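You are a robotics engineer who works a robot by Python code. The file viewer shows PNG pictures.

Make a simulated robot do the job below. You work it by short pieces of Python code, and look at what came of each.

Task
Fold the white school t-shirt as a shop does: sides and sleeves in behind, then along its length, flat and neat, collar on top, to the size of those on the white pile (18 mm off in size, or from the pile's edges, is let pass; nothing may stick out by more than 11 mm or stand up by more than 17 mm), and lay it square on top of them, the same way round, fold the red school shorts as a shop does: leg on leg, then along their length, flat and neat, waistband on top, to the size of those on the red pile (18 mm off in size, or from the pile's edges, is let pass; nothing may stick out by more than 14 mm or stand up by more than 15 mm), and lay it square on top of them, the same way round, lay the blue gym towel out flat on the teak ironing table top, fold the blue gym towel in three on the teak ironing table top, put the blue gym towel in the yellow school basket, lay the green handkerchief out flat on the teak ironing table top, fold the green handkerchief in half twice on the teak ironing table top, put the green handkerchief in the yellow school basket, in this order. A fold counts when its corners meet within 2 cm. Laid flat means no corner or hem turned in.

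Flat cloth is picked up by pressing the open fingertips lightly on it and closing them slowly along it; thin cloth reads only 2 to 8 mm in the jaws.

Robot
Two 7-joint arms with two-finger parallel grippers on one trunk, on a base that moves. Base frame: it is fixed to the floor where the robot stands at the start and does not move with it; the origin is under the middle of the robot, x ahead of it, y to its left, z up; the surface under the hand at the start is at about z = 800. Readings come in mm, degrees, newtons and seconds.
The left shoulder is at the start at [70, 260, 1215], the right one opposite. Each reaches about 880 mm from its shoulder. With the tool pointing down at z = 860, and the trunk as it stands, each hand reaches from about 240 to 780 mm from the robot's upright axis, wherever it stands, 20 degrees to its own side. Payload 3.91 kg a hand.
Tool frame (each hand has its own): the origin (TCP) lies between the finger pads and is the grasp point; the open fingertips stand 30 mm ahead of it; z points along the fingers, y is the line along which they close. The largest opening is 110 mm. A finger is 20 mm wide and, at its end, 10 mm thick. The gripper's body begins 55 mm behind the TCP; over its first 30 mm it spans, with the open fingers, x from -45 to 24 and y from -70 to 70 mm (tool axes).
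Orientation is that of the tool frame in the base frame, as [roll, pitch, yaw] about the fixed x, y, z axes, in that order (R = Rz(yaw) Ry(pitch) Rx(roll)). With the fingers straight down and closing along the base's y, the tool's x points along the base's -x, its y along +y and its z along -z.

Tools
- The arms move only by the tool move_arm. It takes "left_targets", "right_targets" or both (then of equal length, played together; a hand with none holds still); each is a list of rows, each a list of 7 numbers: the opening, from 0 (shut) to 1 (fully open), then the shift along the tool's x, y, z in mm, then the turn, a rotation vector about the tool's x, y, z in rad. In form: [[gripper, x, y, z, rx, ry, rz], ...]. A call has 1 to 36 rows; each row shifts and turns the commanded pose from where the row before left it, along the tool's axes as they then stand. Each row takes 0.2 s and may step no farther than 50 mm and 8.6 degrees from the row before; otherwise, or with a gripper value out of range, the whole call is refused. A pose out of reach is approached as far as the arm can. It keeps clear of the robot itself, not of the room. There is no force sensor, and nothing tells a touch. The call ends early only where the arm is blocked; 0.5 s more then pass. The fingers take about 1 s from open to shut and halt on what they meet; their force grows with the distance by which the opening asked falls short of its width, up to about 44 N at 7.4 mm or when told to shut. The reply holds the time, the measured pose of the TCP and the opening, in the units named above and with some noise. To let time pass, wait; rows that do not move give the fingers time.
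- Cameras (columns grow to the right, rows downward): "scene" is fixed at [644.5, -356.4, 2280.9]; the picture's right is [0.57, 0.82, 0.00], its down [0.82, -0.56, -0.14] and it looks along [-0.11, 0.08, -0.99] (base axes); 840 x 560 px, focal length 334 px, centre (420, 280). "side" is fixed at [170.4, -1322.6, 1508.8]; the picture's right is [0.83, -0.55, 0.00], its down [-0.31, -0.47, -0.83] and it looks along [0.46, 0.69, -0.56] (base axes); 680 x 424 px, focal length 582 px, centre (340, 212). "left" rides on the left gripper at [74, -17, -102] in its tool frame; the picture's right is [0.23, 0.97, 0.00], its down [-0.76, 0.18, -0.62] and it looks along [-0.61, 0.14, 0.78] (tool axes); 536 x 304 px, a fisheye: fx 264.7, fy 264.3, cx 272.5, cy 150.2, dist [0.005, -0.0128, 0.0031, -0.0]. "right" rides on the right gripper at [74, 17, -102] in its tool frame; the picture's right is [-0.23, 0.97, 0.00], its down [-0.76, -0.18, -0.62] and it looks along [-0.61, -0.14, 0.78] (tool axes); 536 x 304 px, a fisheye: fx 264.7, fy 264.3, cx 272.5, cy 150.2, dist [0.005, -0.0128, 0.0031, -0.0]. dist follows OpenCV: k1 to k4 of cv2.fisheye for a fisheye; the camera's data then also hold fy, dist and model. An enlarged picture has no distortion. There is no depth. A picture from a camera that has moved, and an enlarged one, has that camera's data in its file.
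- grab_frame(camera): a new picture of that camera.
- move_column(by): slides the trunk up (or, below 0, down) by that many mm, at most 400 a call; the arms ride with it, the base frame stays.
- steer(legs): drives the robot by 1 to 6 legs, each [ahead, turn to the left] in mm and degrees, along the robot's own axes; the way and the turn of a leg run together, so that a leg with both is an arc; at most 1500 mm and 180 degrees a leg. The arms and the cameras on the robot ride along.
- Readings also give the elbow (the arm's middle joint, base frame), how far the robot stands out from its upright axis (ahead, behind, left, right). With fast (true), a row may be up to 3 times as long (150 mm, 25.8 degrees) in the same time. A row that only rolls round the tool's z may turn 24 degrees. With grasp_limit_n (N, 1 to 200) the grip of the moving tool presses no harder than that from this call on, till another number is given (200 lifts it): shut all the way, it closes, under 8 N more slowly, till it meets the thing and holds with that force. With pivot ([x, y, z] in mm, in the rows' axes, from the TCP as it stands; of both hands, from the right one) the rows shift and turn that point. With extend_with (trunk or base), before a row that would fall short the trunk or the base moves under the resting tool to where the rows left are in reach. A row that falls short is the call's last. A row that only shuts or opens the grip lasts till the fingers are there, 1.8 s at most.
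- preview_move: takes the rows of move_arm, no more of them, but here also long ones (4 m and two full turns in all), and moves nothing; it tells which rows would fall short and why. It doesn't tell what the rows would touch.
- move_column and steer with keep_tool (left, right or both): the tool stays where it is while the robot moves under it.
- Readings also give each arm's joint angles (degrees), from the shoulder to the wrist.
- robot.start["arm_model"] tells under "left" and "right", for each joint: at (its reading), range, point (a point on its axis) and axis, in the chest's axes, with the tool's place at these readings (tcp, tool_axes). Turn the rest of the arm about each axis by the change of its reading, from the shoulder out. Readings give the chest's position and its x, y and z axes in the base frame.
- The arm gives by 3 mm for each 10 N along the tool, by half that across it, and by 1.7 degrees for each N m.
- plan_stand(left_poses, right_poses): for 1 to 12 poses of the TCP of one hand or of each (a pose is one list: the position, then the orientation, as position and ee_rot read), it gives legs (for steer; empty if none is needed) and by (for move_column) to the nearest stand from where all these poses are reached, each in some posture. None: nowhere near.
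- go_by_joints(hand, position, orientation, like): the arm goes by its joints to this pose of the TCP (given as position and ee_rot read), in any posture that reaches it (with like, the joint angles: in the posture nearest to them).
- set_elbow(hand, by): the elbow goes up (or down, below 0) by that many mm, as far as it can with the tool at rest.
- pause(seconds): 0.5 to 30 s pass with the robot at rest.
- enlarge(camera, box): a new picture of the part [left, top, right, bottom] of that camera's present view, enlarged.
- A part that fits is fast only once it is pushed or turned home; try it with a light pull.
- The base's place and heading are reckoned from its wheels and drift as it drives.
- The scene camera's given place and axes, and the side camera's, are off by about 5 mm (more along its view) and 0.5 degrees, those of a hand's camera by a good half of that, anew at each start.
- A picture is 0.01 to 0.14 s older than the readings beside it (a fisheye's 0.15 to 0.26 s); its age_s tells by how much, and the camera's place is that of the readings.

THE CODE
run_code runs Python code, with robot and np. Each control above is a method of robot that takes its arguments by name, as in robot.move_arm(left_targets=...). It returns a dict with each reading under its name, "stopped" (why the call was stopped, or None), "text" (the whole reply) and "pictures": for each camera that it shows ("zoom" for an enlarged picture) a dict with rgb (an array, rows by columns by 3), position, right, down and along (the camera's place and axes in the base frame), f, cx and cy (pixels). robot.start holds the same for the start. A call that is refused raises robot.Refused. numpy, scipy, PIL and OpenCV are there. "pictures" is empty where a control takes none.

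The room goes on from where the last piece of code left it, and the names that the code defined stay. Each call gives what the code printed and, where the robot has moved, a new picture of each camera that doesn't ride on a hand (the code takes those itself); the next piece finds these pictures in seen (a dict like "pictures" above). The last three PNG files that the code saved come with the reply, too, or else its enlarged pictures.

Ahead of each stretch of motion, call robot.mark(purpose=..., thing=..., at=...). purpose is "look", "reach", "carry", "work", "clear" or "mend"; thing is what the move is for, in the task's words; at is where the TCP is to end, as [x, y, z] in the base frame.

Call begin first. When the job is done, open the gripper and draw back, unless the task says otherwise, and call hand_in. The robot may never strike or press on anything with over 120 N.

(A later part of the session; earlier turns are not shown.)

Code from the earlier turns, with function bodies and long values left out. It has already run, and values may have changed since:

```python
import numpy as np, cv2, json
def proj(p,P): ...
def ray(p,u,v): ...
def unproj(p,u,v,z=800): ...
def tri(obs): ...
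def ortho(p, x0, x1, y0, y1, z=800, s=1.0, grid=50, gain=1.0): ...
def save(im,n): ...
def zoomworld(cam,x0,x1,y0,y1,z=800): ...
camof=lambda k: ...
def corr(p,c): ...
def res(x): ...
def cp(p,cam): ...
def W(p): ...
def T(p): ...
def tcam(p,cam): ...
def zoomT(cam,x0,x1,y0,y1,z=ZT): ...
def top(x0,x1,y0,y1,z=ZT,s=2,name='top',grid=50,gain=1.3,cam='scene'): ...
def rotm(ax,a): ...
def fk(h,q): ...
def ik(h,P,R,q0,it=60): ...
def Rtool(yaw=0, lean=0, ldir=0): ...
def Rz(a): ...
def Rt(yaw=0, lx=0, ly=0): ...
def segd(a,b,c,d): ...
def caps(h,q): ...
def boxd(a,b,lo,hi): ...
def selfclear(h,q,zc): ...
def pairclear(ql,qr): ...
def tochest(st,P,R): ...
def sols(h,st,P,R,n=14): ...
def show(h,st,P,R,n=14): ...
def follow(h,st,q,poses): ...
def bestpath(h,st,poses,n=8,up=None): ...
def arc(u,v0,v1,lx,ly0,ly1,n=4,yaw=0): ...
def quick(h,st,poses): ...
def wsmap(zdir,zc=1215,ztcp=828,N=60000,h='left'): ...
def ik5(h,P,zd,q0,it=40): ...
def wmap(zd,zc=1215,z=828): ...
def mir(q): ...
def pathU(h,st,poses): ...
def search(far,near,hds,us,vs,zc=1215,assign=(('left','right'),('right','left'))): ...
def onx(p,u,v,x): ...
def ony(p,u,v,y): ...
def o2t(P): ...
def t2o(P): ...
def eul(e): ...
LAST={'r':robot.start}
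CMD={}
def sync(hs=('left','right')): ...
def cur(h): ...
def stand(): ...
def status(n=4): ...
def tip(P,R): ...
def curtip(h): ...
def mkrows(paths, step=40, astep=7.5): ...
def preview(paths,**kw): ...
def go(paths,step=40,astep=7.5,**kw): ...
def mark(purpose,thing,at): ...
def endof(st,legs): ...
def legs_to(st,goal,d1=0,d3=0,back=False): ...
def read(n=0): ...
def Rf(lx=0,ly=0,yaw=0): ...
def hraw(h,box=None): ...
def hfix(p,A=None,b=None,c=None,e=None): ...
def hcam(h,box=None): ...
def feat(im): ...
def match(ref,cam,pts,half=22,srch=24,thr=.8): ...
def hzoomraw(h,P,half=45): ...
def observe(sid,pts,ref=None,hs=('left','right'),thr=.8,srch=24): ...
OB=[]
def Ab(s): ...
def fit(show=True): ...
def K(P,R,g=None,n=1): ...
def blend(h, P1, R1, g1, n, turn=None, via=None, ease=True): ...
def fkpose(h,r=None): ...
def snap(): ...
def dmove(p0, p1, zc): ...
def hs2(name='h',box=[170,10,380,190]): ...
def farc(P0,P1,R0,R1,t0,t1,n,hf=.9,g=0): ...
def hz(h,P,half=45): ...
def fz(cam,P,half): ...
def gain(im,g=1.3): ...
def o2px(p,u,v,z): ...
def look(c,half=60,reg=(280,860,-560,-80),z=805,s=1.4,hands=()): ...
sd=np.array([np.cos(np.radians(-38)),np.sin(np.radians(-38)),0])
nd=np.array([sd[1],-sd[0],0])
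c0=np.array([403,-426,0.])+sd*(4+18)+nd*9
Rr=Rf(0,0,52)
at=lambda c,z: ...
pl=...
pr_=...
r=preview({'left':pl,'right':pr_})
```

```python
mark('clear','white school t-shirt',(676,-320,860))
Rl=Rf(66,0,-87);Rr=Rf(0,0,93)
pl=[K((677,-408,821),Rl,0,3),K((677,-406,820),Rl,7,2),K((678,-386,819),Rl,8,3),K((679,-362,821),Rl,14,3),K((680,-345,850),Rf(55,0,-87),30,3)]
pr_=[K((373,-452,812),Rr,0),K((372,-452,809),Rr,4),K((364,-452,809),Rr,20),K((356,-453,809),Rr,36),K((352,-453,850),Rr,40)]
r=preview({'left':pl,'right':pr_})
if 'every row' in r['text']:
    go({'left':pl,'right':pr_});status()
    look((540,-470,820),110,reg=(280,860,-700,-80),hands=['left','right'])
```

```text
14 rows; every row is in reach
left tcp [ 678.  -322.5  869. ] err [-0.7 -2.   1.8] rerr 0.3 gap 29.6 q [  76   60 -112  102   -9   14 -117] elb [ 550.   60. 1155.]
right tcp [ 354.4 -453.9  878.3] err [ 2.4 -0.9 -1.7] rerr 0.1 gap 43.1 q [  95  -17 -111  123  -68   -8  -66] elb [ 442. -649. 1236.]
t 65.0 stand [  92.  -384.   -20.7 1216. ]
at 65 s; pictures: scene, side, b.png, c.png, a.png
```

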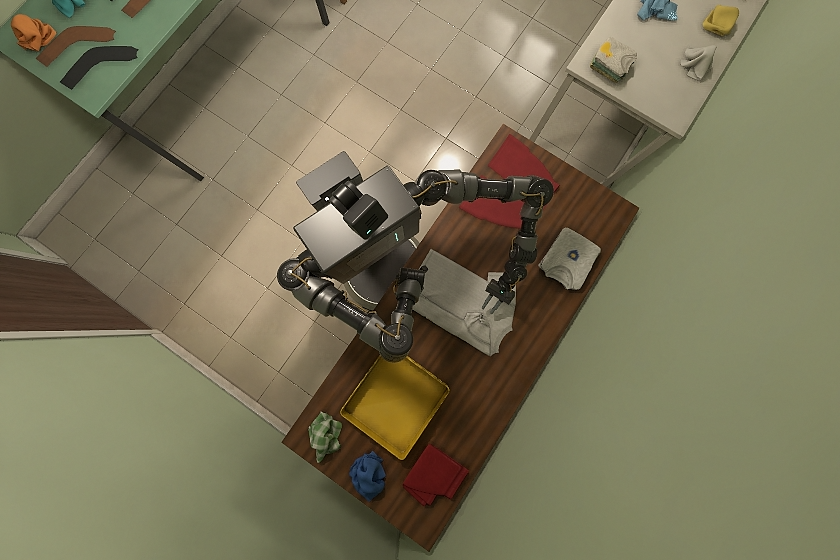

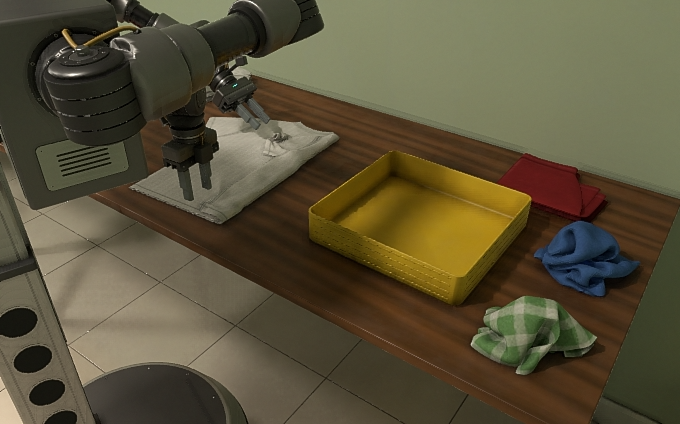

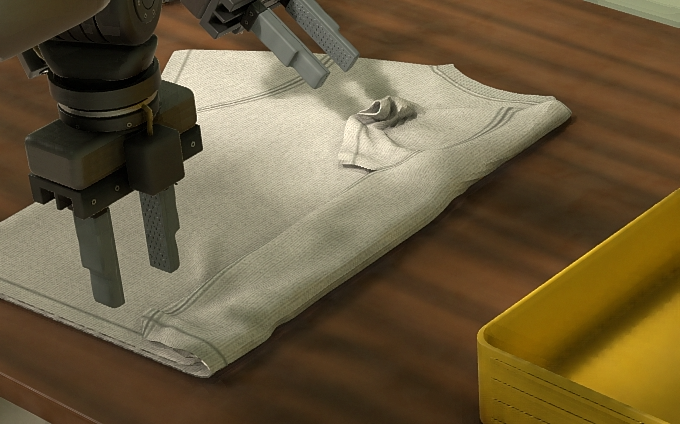

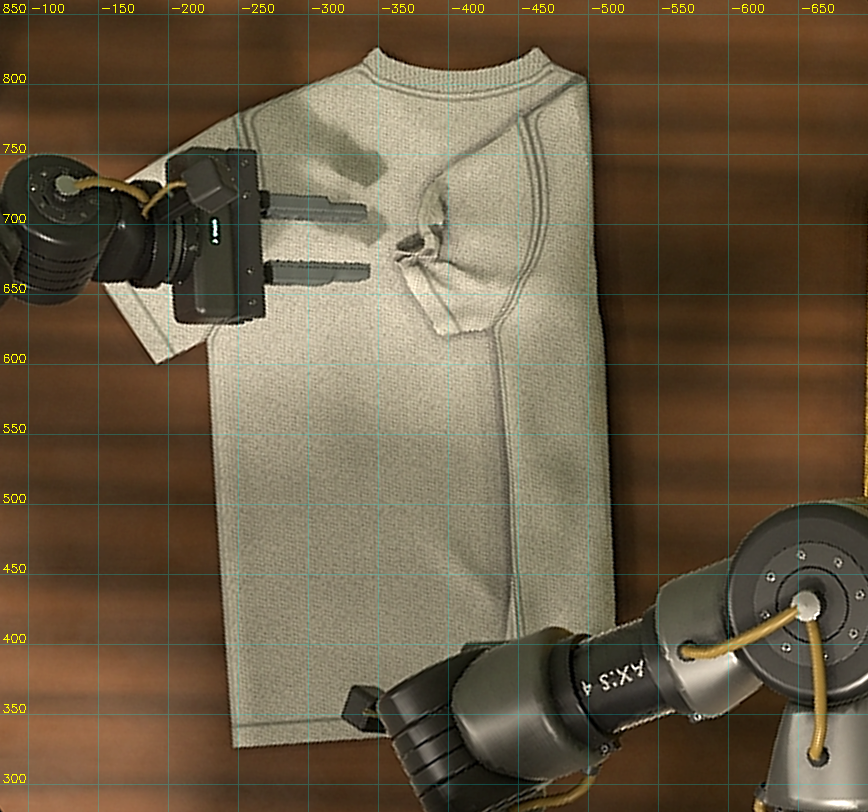

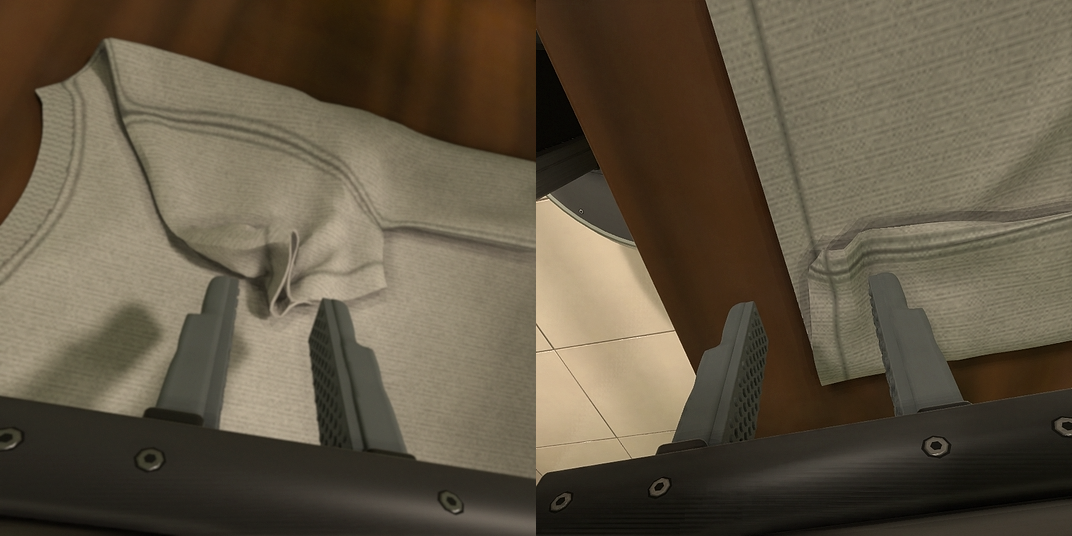

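```python
c=(690,-385,815)
A1=hz('left',c,42);A2=fz('side',c,28);A3=fz('scene',c,24)
save(gain(A1['rgb'],1.2),'a');save(gain(A2['rgb']),'b');save(ortho(A3,610,770,-470,-320,815,5,20,1.3),'c')
```

```text
at 65 s; pictures: a.png, b.png, c.png
```

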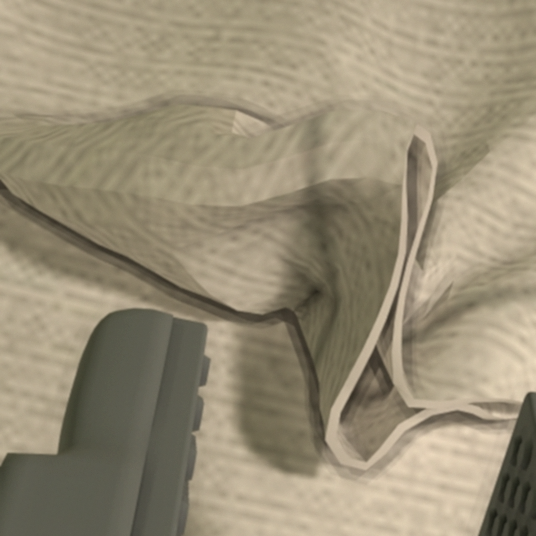

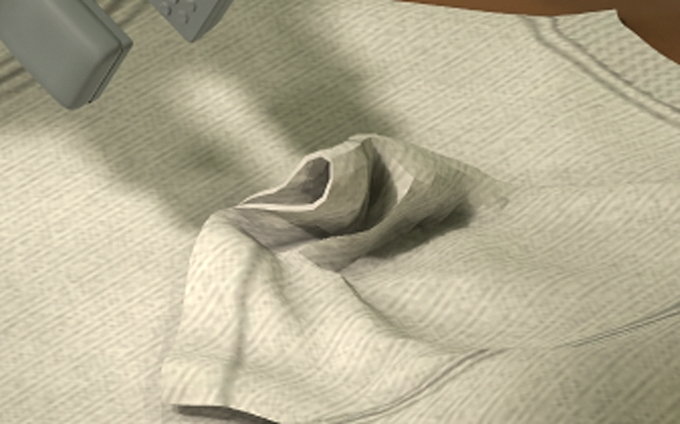

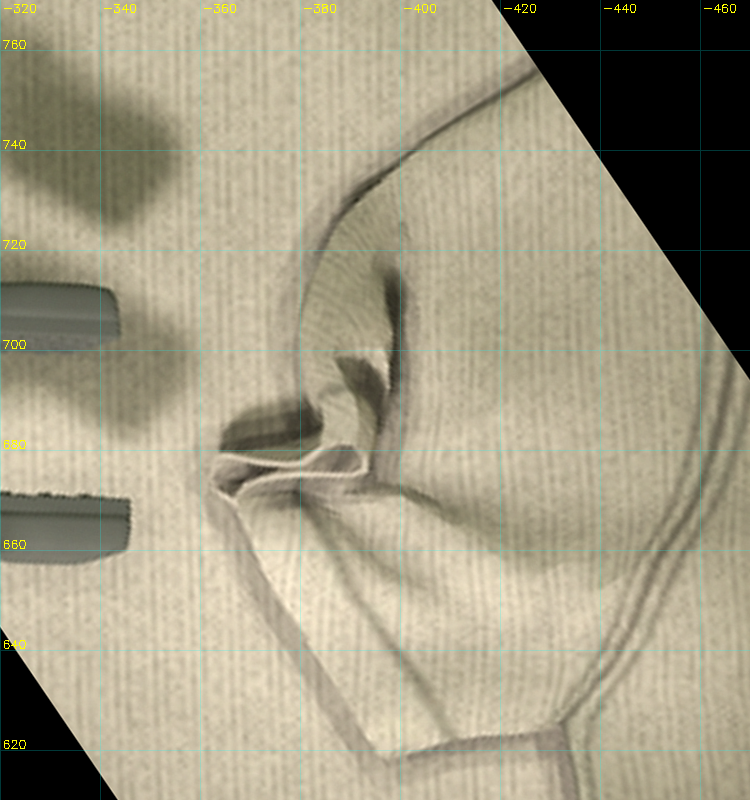

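```python
mark('mend','white school t-shirt',(708,-338,840))
R0=Rf(12,0,-87)
pl=blend('left',(686,-418,840),R0,14,8,via=(684,-400,880))+[K((686,-414,824),R0,14,2),K((692,-385,823),R0,14,3),K((700,-360,816),R0,14,3),K((708,-338,809),R0,14,3),K((712,-330,850),R0,14,3)]
r=preview({'left':pl})
if 'every row' in r['text']:
    go({'left':pl});status()
    look((690,-400,815),50,reg=(280,860,-700,-80),hands=['left'])
```

```text
22 rows; every row is in reach
left tcp [ 709.1 -324.2  879.9] err [-2.6 -0.5  0.6] rerr 0.0 gap 14.1 q [  99   38 -122   96  -51    6  -98] elb [ 616.  -78. 1245.]
right tcp [ 354.3 -453.6  878.3] err [ 2.3 -0.6 -1.7] rerr 0.1 gap 39.8 q [  96  -17 -111  123  -68   -8  -66] elb [ 445. -650. 1234.]
t 69.8 stand [  90.9 -384.3  -20.7 1213. ]
at 70 s; pictures: scene, side, b.png, c.png, a.png
```

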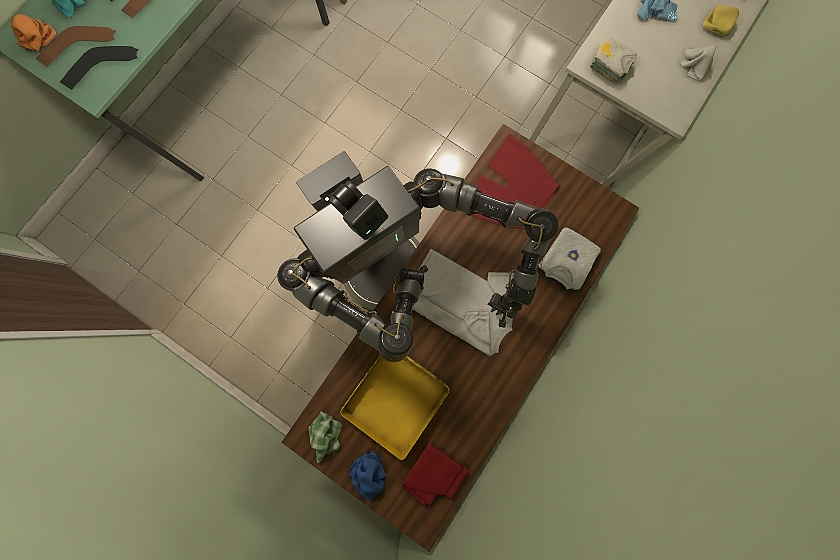

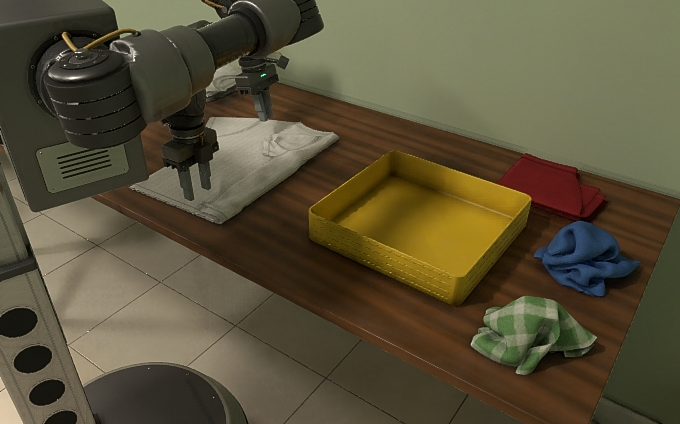

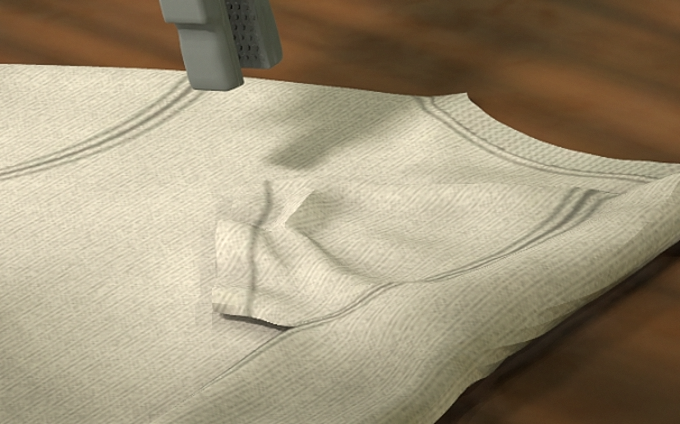

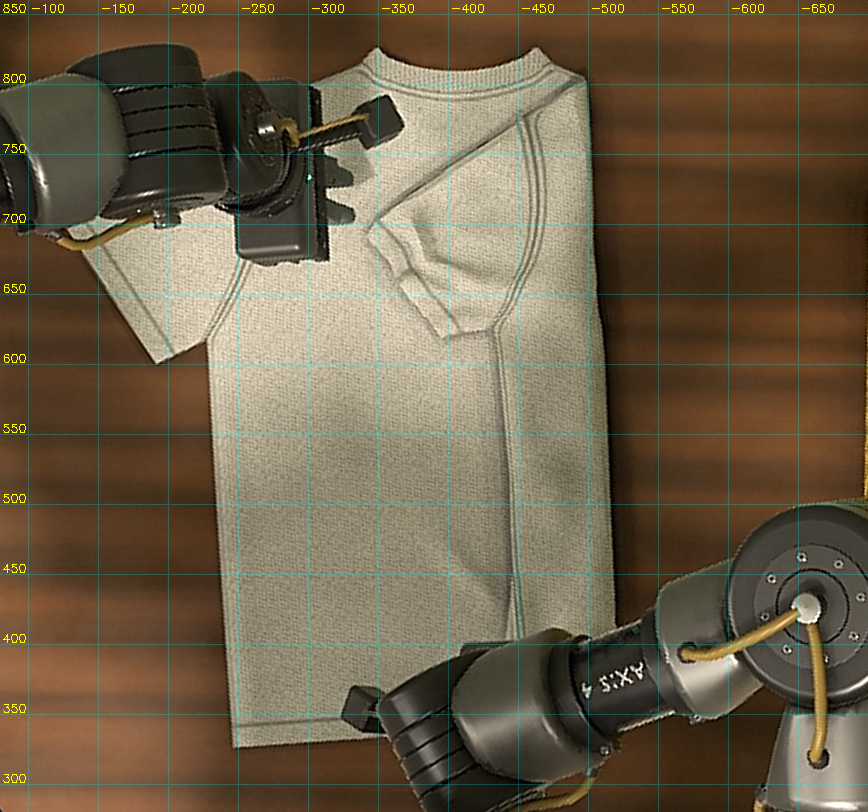

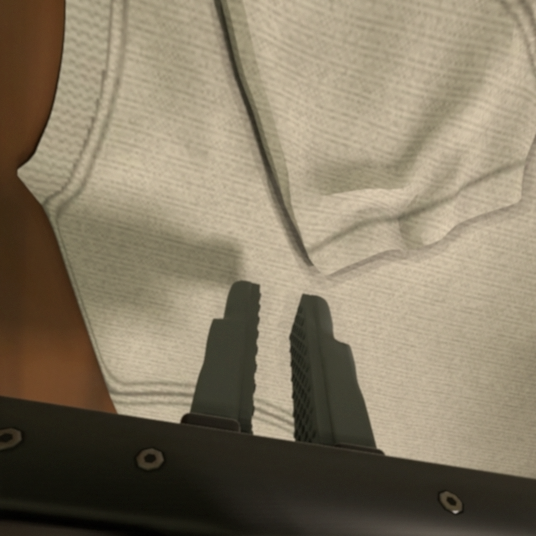

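```python
st0=stand();print(st0)
for hd in(16,19,22,25):
    st=(90.5,-384.6,hd,1215)
    far=[K((666,-157,800),Rf(0,0,124))[:2],K((672,-250,870),Rf(15,0,110))[:2],K((675,-315,930),Rf(30,0,95))[:2]]
    near=[K((350,-247,800),Rf(0,0,-85))[:2],K((352,-290,840),Rf(0,0,-85))[:2],K((355,-335,875),Rf(0,0,-85))[:2]]
    A=pathU('right',st,far);B=pathU('left',st,near)
    print(hd,len(A),len(B),max([min(pairclear(b,a) for a,b in zip(Qa,Qb)) for Qa in A for Qb in B],default=None),[np.degrees(Q[i]).round().astype(int).tolist() for Q in A[:1]+B[:1] for i in(0,-1)])
for hd in(-8,-3,3):
  for ln in(0,15,25,35):
    st=(90.5,-384.6,hd,1215)
    far=[K((675,-315,930),Rf(30,0,95))[:2],K((680,-440,820),Rf(65,0,62))[:2]]
    near=[K((355,-335,875),Rf(0,0,-85))[:2],K((362,-400,815),Rf(-ln,0,-85))[:2]]
    A=pathU('right',st,far);B=pathU('left',st,near)
    print(hd,ln,len(A),len(B),max([min(pairclear(b,a) for a,b in zip(Qa,Qb)) for Qa in A for Qb in B],default=None))
```

```text
(np.float64(90.86729608187954), np.float64(-384.28150870029987), np.float64(-20.674087815726633), np.float64(1213.0))
16 0 3 None [[95, -8, -128, 130, -56, -19, -61], [106, -19, -114, 126, -58, -4, -50]]
19 3 3 71.13693564586546 [[85, -23, -138, 30, -58, 36, -129], [92, 35, -99, 98, -52, 7, -102], [95, -10, -127, 127, -55, -18, -64], [106, -20, -113, 124, -58, -3, -53]]
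22 3 3 94.41790576239532 [[88, -16, -132, 41, -58, 28, -126], [98, 39, -110, 102, -45, 8, -98], [95, -12, -126, 125, -55, -16, -67], [106, -22, -113, 122, -58, -2, -57]]
25 3 3 110.36062040171961 [[90, -10, -130, 50, -57, 24, -122], [101, 43, -114, 105, -42, 7, -96], [95, -13, -125, 123, -55, -14, -70], [103, -23, -110, 120, -62, -1, -60]]
-8 0 3 3 146.46471120723902
-8 15 3 3 138.3861094641165
-8 25 3 3 128.31593148742346
-8 35 3 0 None
-3 0 3 3 156.21814020706944
-3 15 3 3 138.25916010905797
-3 25 3 0 None
-3 35 3 0 None
3 0 3 3 156.32358216277464
3 15 3 0 None
3 25 3 0 None
3 35 3 0 None
at 70 s; pictures: none, as the robot has not moved
```

```python
def drive(legs,**kw):
    b0=np.array(LAST['r']['chest position']);ax=LAST['r']['chest axes'][0];h0=np.degrees(np.arctan2(ax[1],ax[0]))
    r=robot.steer(legs=legs,**kw);LAST['r']=r
    if r['stopped']: print('STOPPED',r['stopped'])
    sync2();return r
def sync2():
    # commanded pose from the TCP reading and the hand camera's reading together
    sync()
    for h in CMD:
        p=robot.grab_frame(camera=h)['pictures'][h];R=CMD[h][1]
        P2=p['position']-R@np.array([74,-17 if h=='left' else 17,-102.]);CMD[h]=((CMD[h][0]+P2)/2,R)
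refA=zoomT('scene',290,850,-560,-100)
mark('reach','white school t-shirt',(666,-157,830))
zb={h:curtip(h)[2] for h in CMD}
drive([[0,42]]);status();print(zb,{h:curtip(h)[2] for h in CMD})
refB=zoomT('scene',290,850,-560,-100)
save(np.hstack([ortho(refA,280,860,-560,-80,803,1.4,50,1.3),ortho(refB,280,860,-560,-80,803,1.4,50,1.3)]),'c')
```

```text
left tcp [517.8  70.1 878.8] err [ 1.3  0.2 -1.3] rerr 0.0 gap 14.1 q [  99   38 -122   96  -51    6  -98] elb [ 284.  194. 1248.]
right tcp [ 333.2 -262.9  879. ] err [-0.6 -0.4  0.3] rerr 0.0 gap 39.8 q [  95  -17 -111  123  -68   -8  -66] elb [ 529. -350. 1233.]
t 72.5 stand [  90.5 -384.    20.8 1213.1]
{'left': np.float64(850.0), 'right': np.float64(850.0)} {'left': np.float64(850.7273117803046), 'right': np.float64(848.699988620883)}
at 73 s; pictures: scene, side, c.png
```

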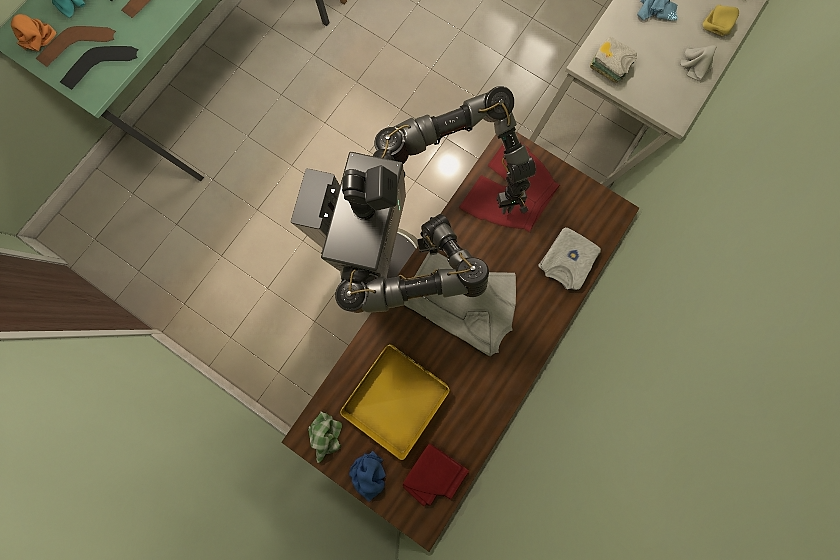

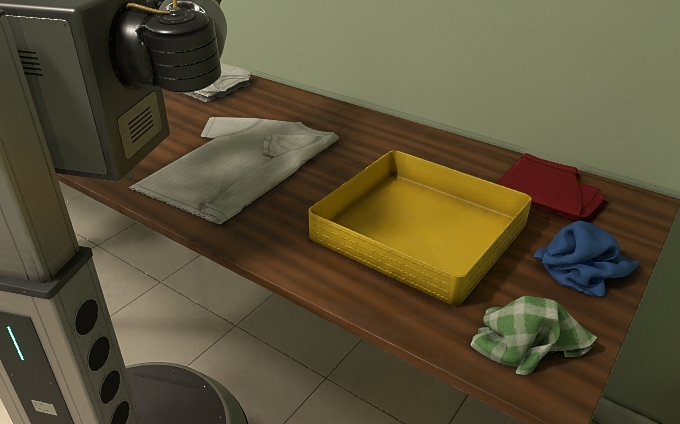

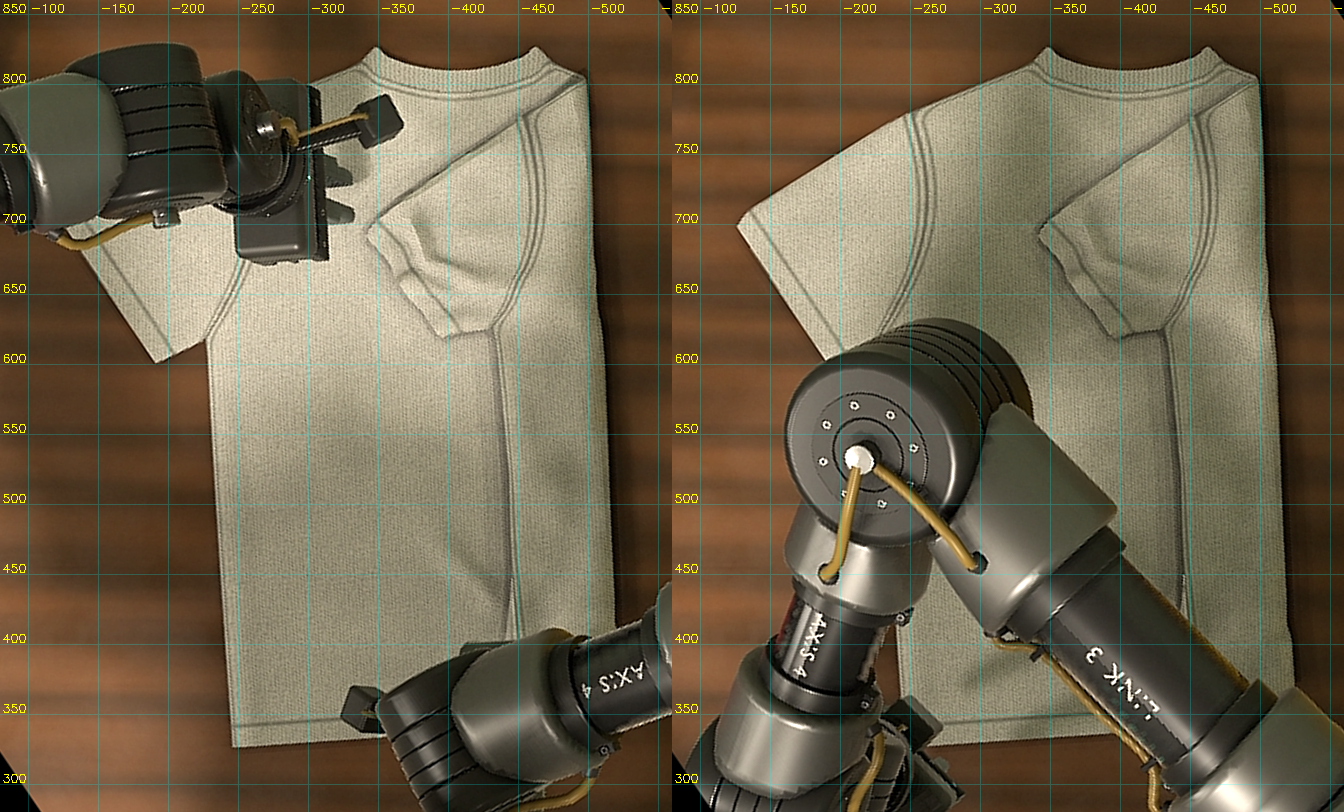

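```python
SC=np.array([664.5,-153.2,0]);HCn=np.array([352.2,-248.4,0]);Rs=Rf(0,0,123.8);Rh=Rf(0,0,-86.3)
pr_=blend('right',at(SC,838),Rs,42,14,via=(560,-240,900))
pl=blend('left',at(HCn,838),Rh,40,14,via=(340,40,900))
def simpair(P_,st=None):
    st=st or stand();Q={}
    for h in P_:
        q=np.radians(LAST['r'][h+'_joint angles']);Q[h]=[]
        for k in P_[h]:
            p,r=tochest(st,k[0],k[1]);q,ok=ik(h,p,r,q);Q[h].append(q)
    return [round(pairclear(a,b)) for a,b in zip(Q['left'],Q['right'])]
P_={'left':pl,'right':pr_};print(simpair(P_));r=preview(P_,step=49)
if 'every row' in r['text']:
    go(P_,step=49);status()
    observe(2,[(327,-246,803),(617,-227,803),(601,-191,803)],ref=refA,srch=14,thr=.7);observe(2,[(698,-126,803),(780,-247,803),(826,-348,803)],ref=refB,srch=14,thr=.7)
    a=hcam('left',[150,0,400,190]);b=hcam('right',[150,0,400,190])
    save(np.hstack([ortho(a,280,440,-330,-170,803,4,20,1.3),ortho(b,580,740,-240,-80,803,4,20,1.3)]),'c')
```

```text
[221, 195, 169, 141, 95, 57, 41, 57, 94, 115, 121, 122, 108, 80]
14 rows; every row is in reach
left tcp [ 350.8 -249.8  867.1] err [-1.4 -1.4 -0.9] rerr 0.2 gap 40.2 q [  97   -8 -118  130  -63  -13  -64] elb [ 434.  -63. 1244.]
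right tcp [ 665.2 -154.1  866.5] err [ 0.7 -0.9 -1.5] rerr 0.4 gap 41.5 q [  92  -17 -130   41  -62   31 -127] elb [ 532. -351. 1204.]
t 76.3 stand [  91.3 -383.4   20.8 1210.6]
left [([327.0, -246.0], [1.5, -3.5], 0.8), ([601.0, -191.0], [-2.5, -9.0], 0.83)]
right [([617.0, -227.0], [6.5, -3.5], 0.84), ([601.0, -191.0], [7.0, -5.5], 0.88)]
left []
right []
at 76 s; pictures: scene, side, c.png
```

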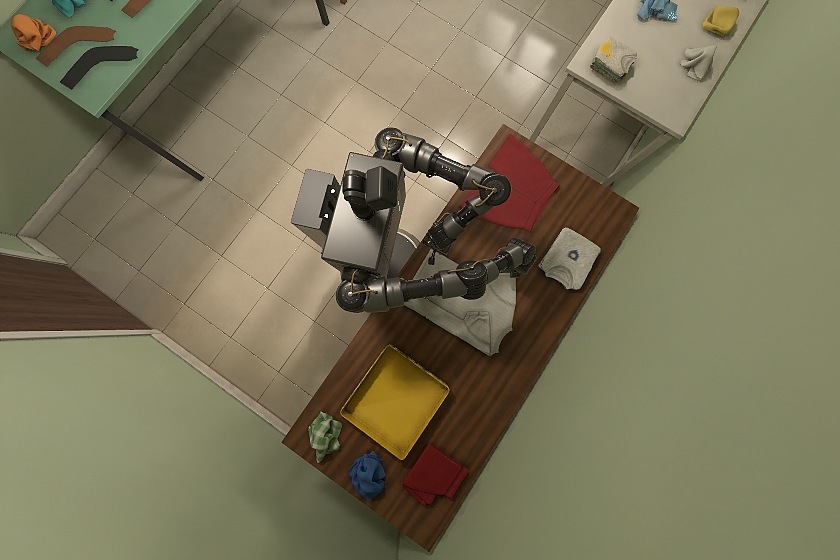

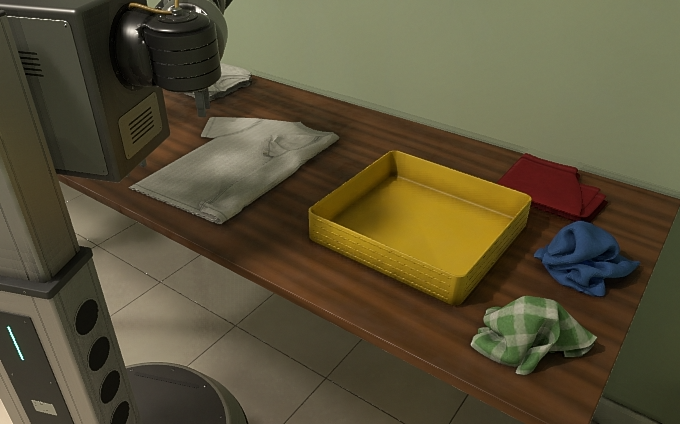

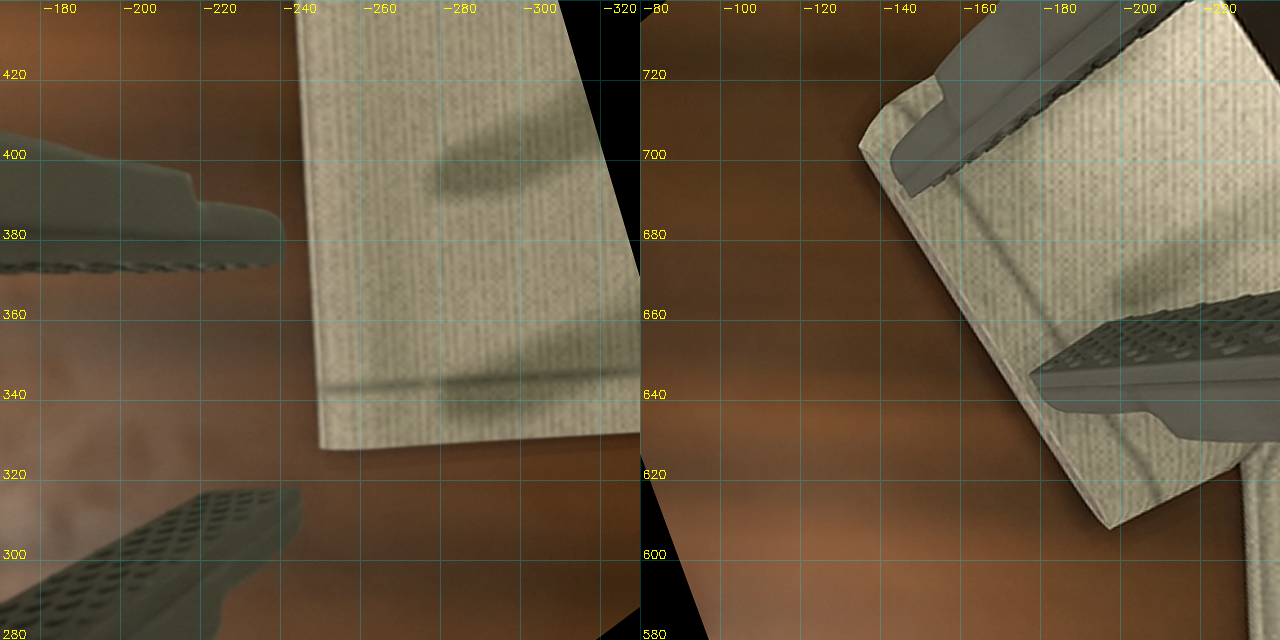

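```python
for sid,p,M in OB:
    for m in M:
        if m[0][2]==799: m[0][2]=802.5
def addobs(sid,h,cam,pairs):
    # pairs: (true table point, where it shows in this hand camera's top view)
    p0=hraw(h,'raw');Mx=np.stack([cam['right'],cam['down'],cam['along']],1);M=[]
    for P,Q in pairs:
        d=Mx.T@(np.array([Q[0],Q[1],P[2]])-cam['position']);M.append((np.array(P,float),d/np.linalg.norm(d),None,1))
    OB.append((sid,p0,M))
addobs(2,'right',b,[((698,-126,803),(703.5,-134.5))])
fit();print(stand())
def resid(last=4):
    for sid,p,M in OB[-last:]:
        q=hfix(p);Mx=np.stack([q['right'],q['down'],q['along']],1);o=[]
        for P,d,_,_ in M:
            w=Mx@d;o.append((P[:2].round().tolist(),((q['position']+w*(P[2]-q['position'][2])/w[2])-P)[:2].round(1).tolist()))
        print(p['hand'],o)
resid(3)
```

```text
left [-0.76 -2.67 -0.4 ] [ 0.07 -0.14  0.22]
right [-1.15 -0.75 -4.84] [ 0.05 -0.15 -0.03]
dz -2.3 +- 2.0 stands [[  0.78   1.42  -0.11]
 [ -3.88   4.92  -0.48]
 [-11.16   1.58   0.49]] rms 0.43
(np.float64(90.86806504057108), np.float64(-385.30971470069676), np.float64(21.797401375288377), np.float64(1210.6))
left [([327.0, -246.0], [-1.0, -1.0]), ([601.0, -191.0], [-4.6, -1.7])]
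right [([617.0, -227.0], [1.5, 3.3]), ([601.0, -191.0], [1.3, 1.3])]
right [([698.0, -126.0], [-0.5, 0.4])]
at 76 s; pictures: none, as the robot has not moved
```

```python
mark('reach','white school t-shirt',at(SC,829))
go({'left':[K(at(HCn,810),Rh,40,2),K(at(HCn,800),Rh,40,2)],'right':[K(at(SC,810),Rs,42),K(at(SC,799),Rs,42)]});status();s1=hs2('h1',[190,20,360,170])
H1=HCn+np.array([18,1.2,0])
mark('work','white school t-shirt',at(SC,830))
go({'left':[K(at(H1,800),Rh,3,9),K(at(H1,801),Rh,0,2)],'right':[K(at(SC,799),Rs,3),K(at(SC,800),Rs,0)]});status();hs2('h2',[190,20,360,170])
save(gain(fz('side',(660,-170,810),40)['rgb']),'b')
```

```text
left tcp [ 351.3 -248.3  832.2] err [-0.9  0.1  2.2] rerr 0.2 gap 40.1 q [  92   -9 -121  125  -62  -16  -69] elb [ 433.  -56. 1211.]
right tcp [ 664.1 -155.2  832.9] err [-0.4 -2.   3.9] rerr 0.2 gap 41.5 q [  88  -17 -132   39  -59   29 -127] elb [ 531. -350. 1178.]
t 77.6 stand [  88.5 -386.1   21.8 1211.2]
left tcp [ 370.3 -248.2  832.3] err [ 0.1 -1.   1.3] rerr 0.3 gap 3.4 q [  92   -8 -121  122  -62  -13  -73] elb [ 434.  -51. 1212.]
right tcp [ 663.8 -153.8  832.4] err [-0.7 -0.6  2.4] rerr 0.4 gap 3.4 q [  88  -17 -132   39  -60   30 -127] elb [ 530. -345. 1176.]
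t 80.6 stand [  88.6 -386.    21.8 1210.9]
at 81 s; pictures: scene, side, h1.png, h2.png, b.png
```

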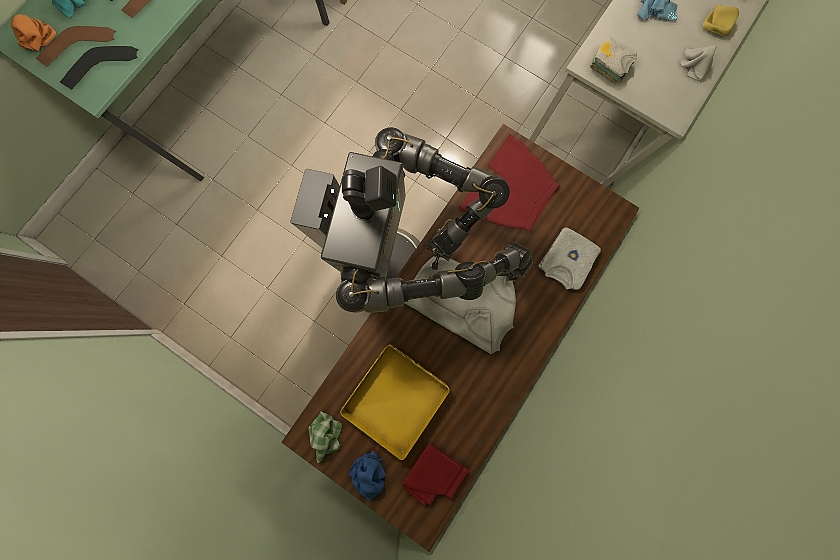

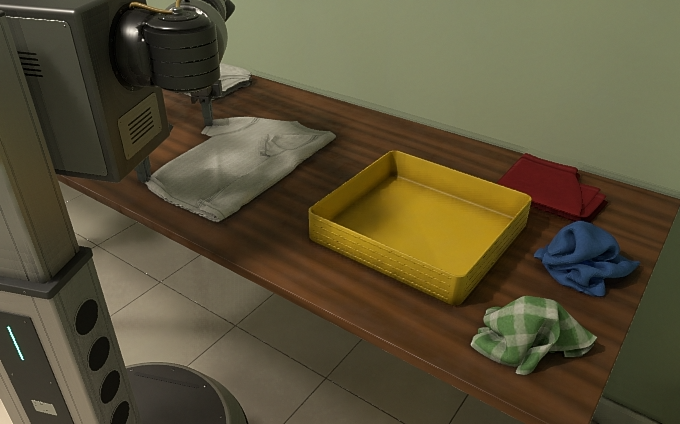

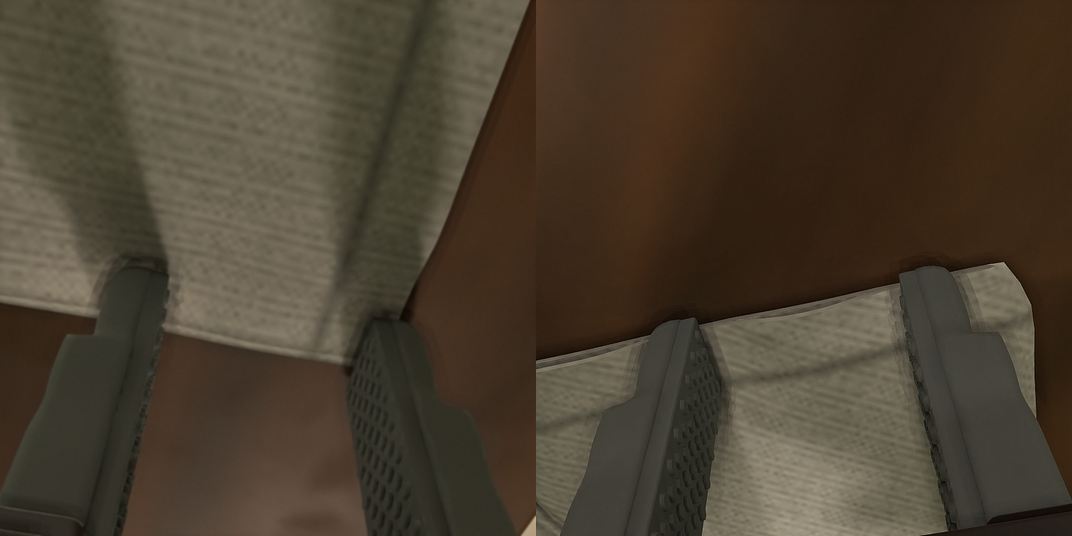

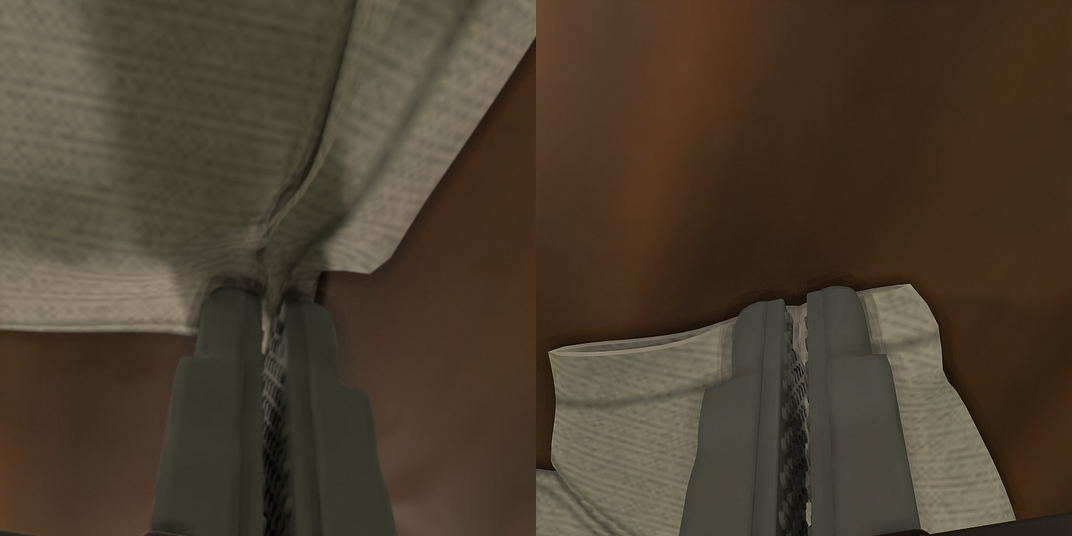

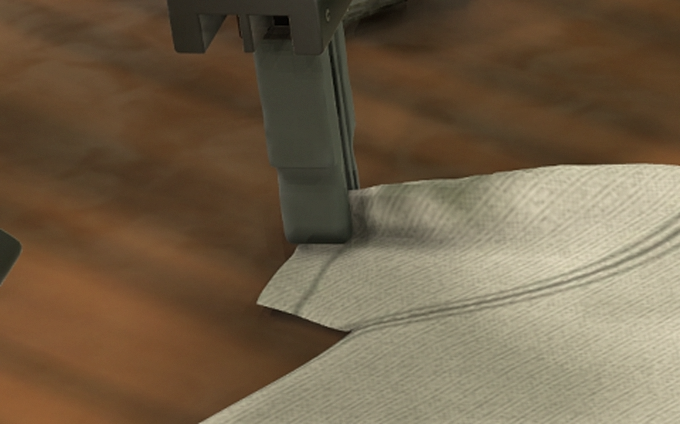

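```python
refC=zoomT('scene',290,850,-560,-100)
ps=zoomT('side',290,850,-560,-100)
save(np.hstack([ortho(refC,280,860,-560,-80,803,1.4,50,1.3),ortho(ps,280,860,-560,-80,803,1.4,50,1.3)]),'c')
```

```text
at 81 s; pictures: c.png
```

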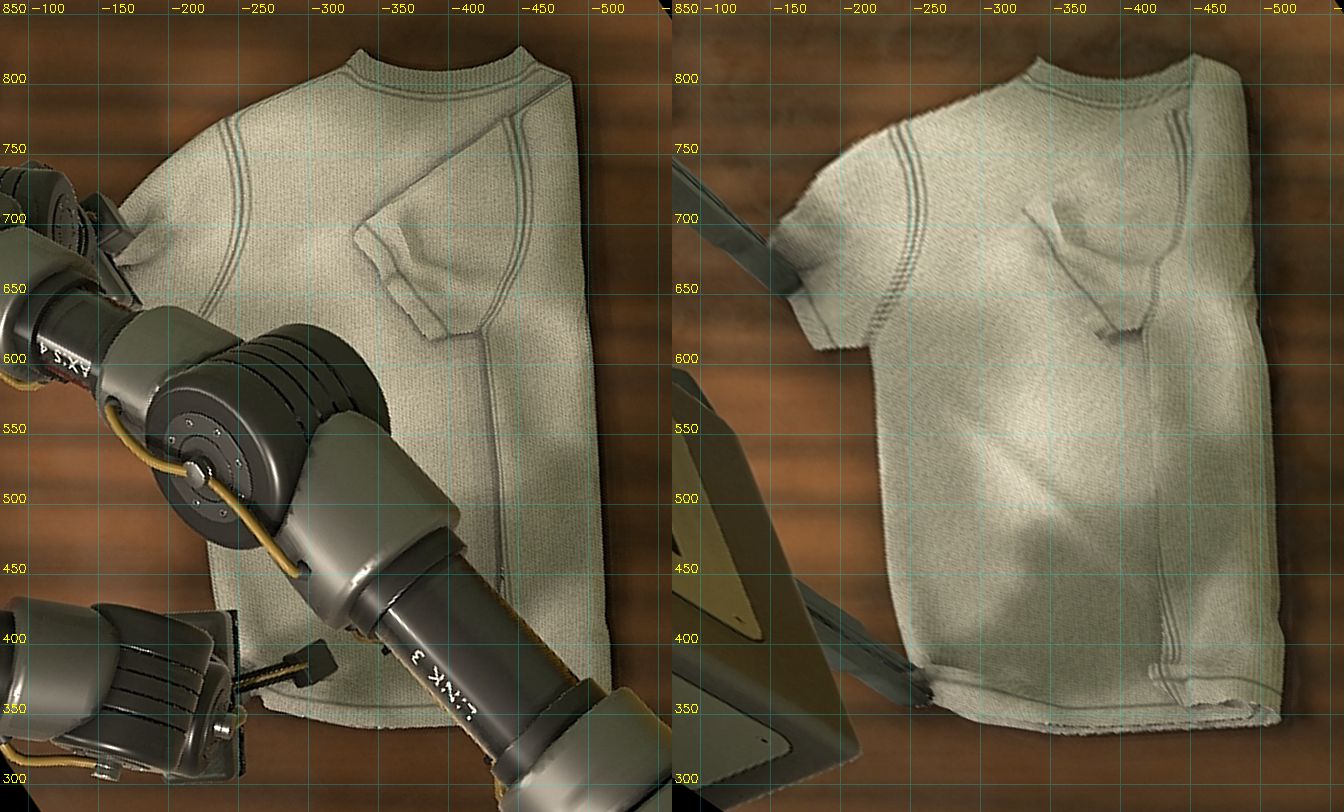

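```python
mark('work','white school t-shirt',(673,-292,950))
pr_=[K((666,-182,826),Rf(3,0,121),0,2),K((669,-235,872),Rf(14,0,110),0,3),K((673,-300,926),Rf(30,0,95),0,4)]
pl=[K((370,-262,814),Rh,0),K((371,-288,836),Rh,0),K((372,-320,862),Rh,0)]
r=preview({'left':pl,'right':pr_})
if 'every row' in r['text']:
    go({'left':pl,'right':pr_});status()
    mark('work','white school t-shirt',(673,-312,950))
    keep={h:CMD[h] for h in CMD}
    r=robot.steer(legs=[[0,-26]],keep_tool='both');LAST['r']=r;print(r['stopped']);status()
    look((540,-330,840),130,reg=(280,860,-560,-80),hands=['left','right'])
```

```text
9 rows; every row is in reach
left tcp [ 371.9 -321.3  892. ] err [-0.1 -1.3  0. ] rerr 0.3 gap 2.6 q [ 100  -18 -111  120  -65   -3  -63] elb [ 436. -120. 1260.]
right tcp [ 673.9 -316.2  952. ] err [-0.4 -1.2  0. ] rerr 0.3 gap 3.3 q [  94   37 -102  100  -50    6  -98] elb [ 625. -677. 1225.]
t 83.4 stand [  90.3 -385.3   21.8 1210.9]
None
left tcp [ 371.3 -323.1  892.1] err [-0.7 -3.1  0.1] rerr 0.1 gap 2.6 q [  99   -3 -117  141  -65  -15  -33] elb [ 547. -211. 1259.]
right tcp [ 674.1 -316.6  951.6] err [-0.2 -1.7 -0.4] rerr 0.5 gap 3.3 q [  94   -4 -106   64  -49   24 -112] elb [ 517. -625. 1230.]
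t 88.2 stand [  90.3 -385.6   -4.2 1211.1]
at 89 s; pictures: scene, side, b.png, c.png, a.png
```

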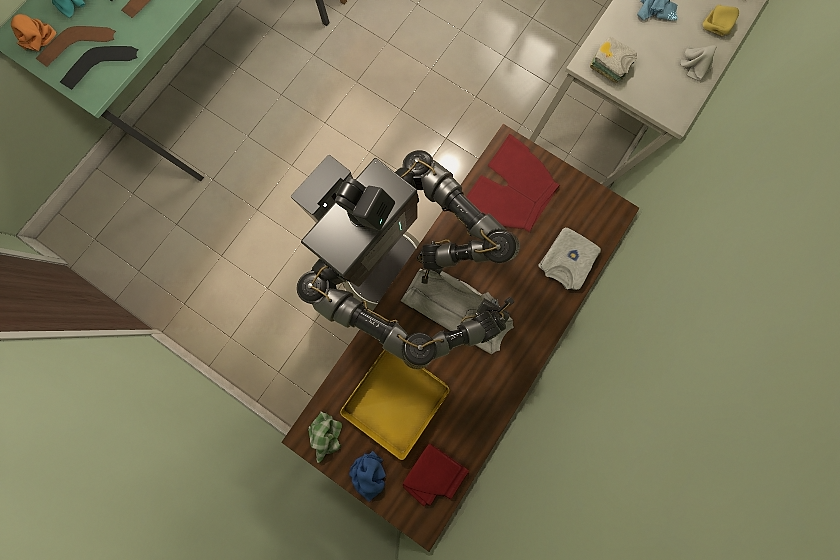

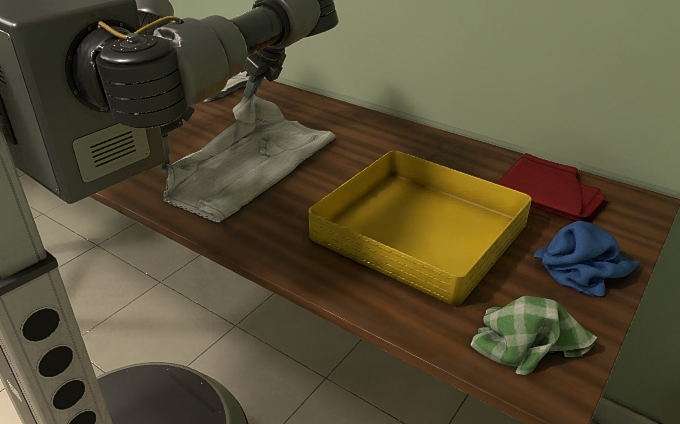

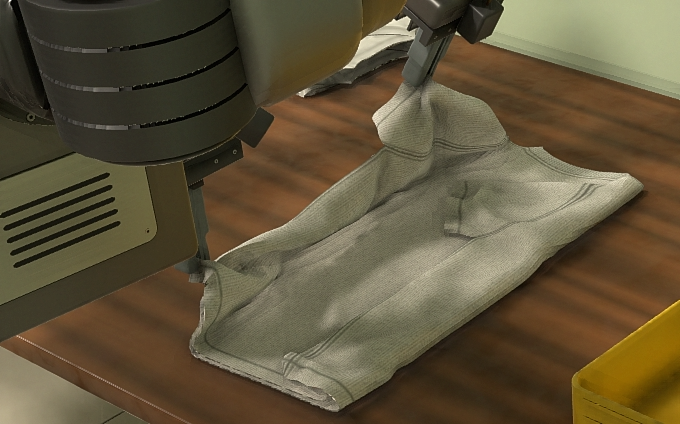

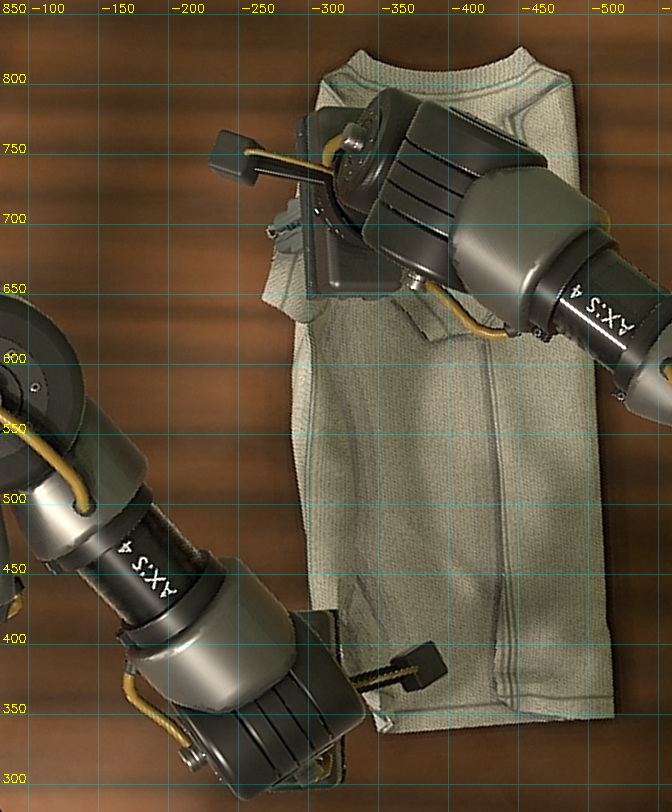

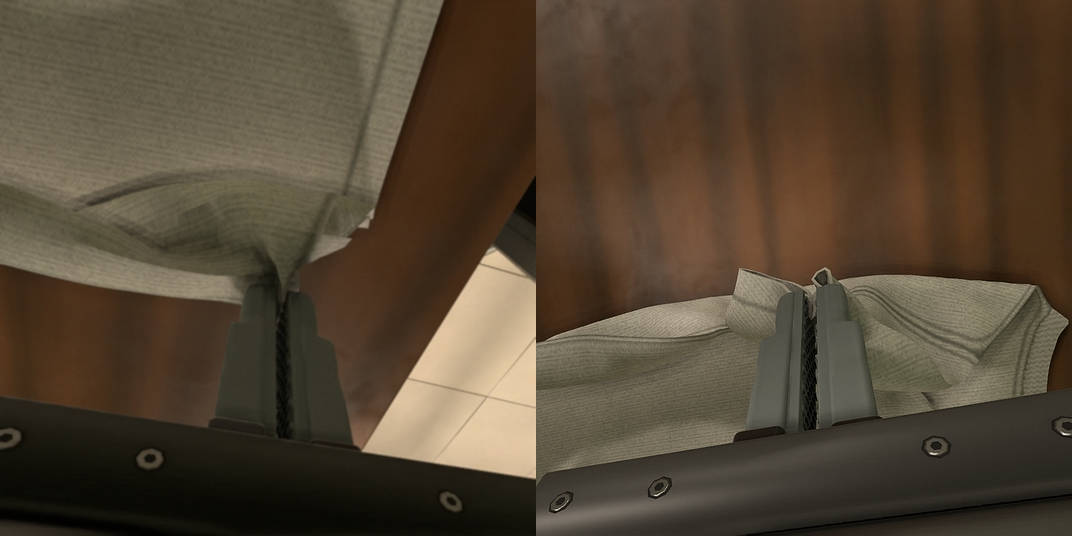

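```python
pS=fz('side',(540,-330,840),130)
print(unproj(pS,193,353,805),unproj(pS,338,411,803),onx(pS,205,278,350),onx(pS,203,315,342))
A2=fz('side',(380,-340,830),45);save(gain(A2['rgb'],1.6),'b')
A1=hcam('left',[120,0,420,190]);save(gain(A1['rgb'],1.4),'a')
for ln in(40,45,50,55):
    print(ln);preview({'left':[K((370,-322,858),Rf(-ln/2,0,-86.3),0),K((366,-330,838),Rf(-ln,0,-86.3),0)]})
```

```text
[ 333.33 -359.    805.  ] [ 346.43 -516.37  803.  ] [ 350.   -371.53  874.37] [ 342.   -370.59  842.43]
40
6 rows; left hand would fall short: row 6 (row 6: joint 2, 5 at its end (1 is at the shoulder); short by 9.0 mm and 6.0 degrees; the last pose is in reach with the trunk moved by -450.0 mm; with extend_with the robot looks for a place from which the rows are in reach)
45
6 rows; left hand would fall short: row 5, 6 (row 5: joint 2, 5 at its end (1 is at the shoulder); short by 4.0 mm and 3.0 degrees; the last pose is in reach with the trunk moved by -450.0 mm; with extend_with the robot looks for a place from which the rows are in reach)
50
8 rows; left hand would fall short: row 6, 7, 8 (row 6: joint 2, 5 at its end (1 is at the shoulder); short by 4.0 mm and 2.0 degrees; no clear posture reaches the last pose from here; it does with the tool turned by [-12.0, 2.0, 8.0] degrees about the base axes; with extend_with the robot looks for a place from which the rows are in reach)
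55
8 rows; left hand would fall short: row 6, 7, 8 (row 6: joint 2, 5 at its end (1 is at the shoulder); short by 8.0 mm and 6.0 degrees; no clear posture reaches the last pose from here; it does with the tool turned by [-27.0, -12.0, 0.0] degrees about the base axes; with extend_with the robot looks for a place from which the rows are in reach)
at 89 s; pictures: scene, side, b.png, a.png
```

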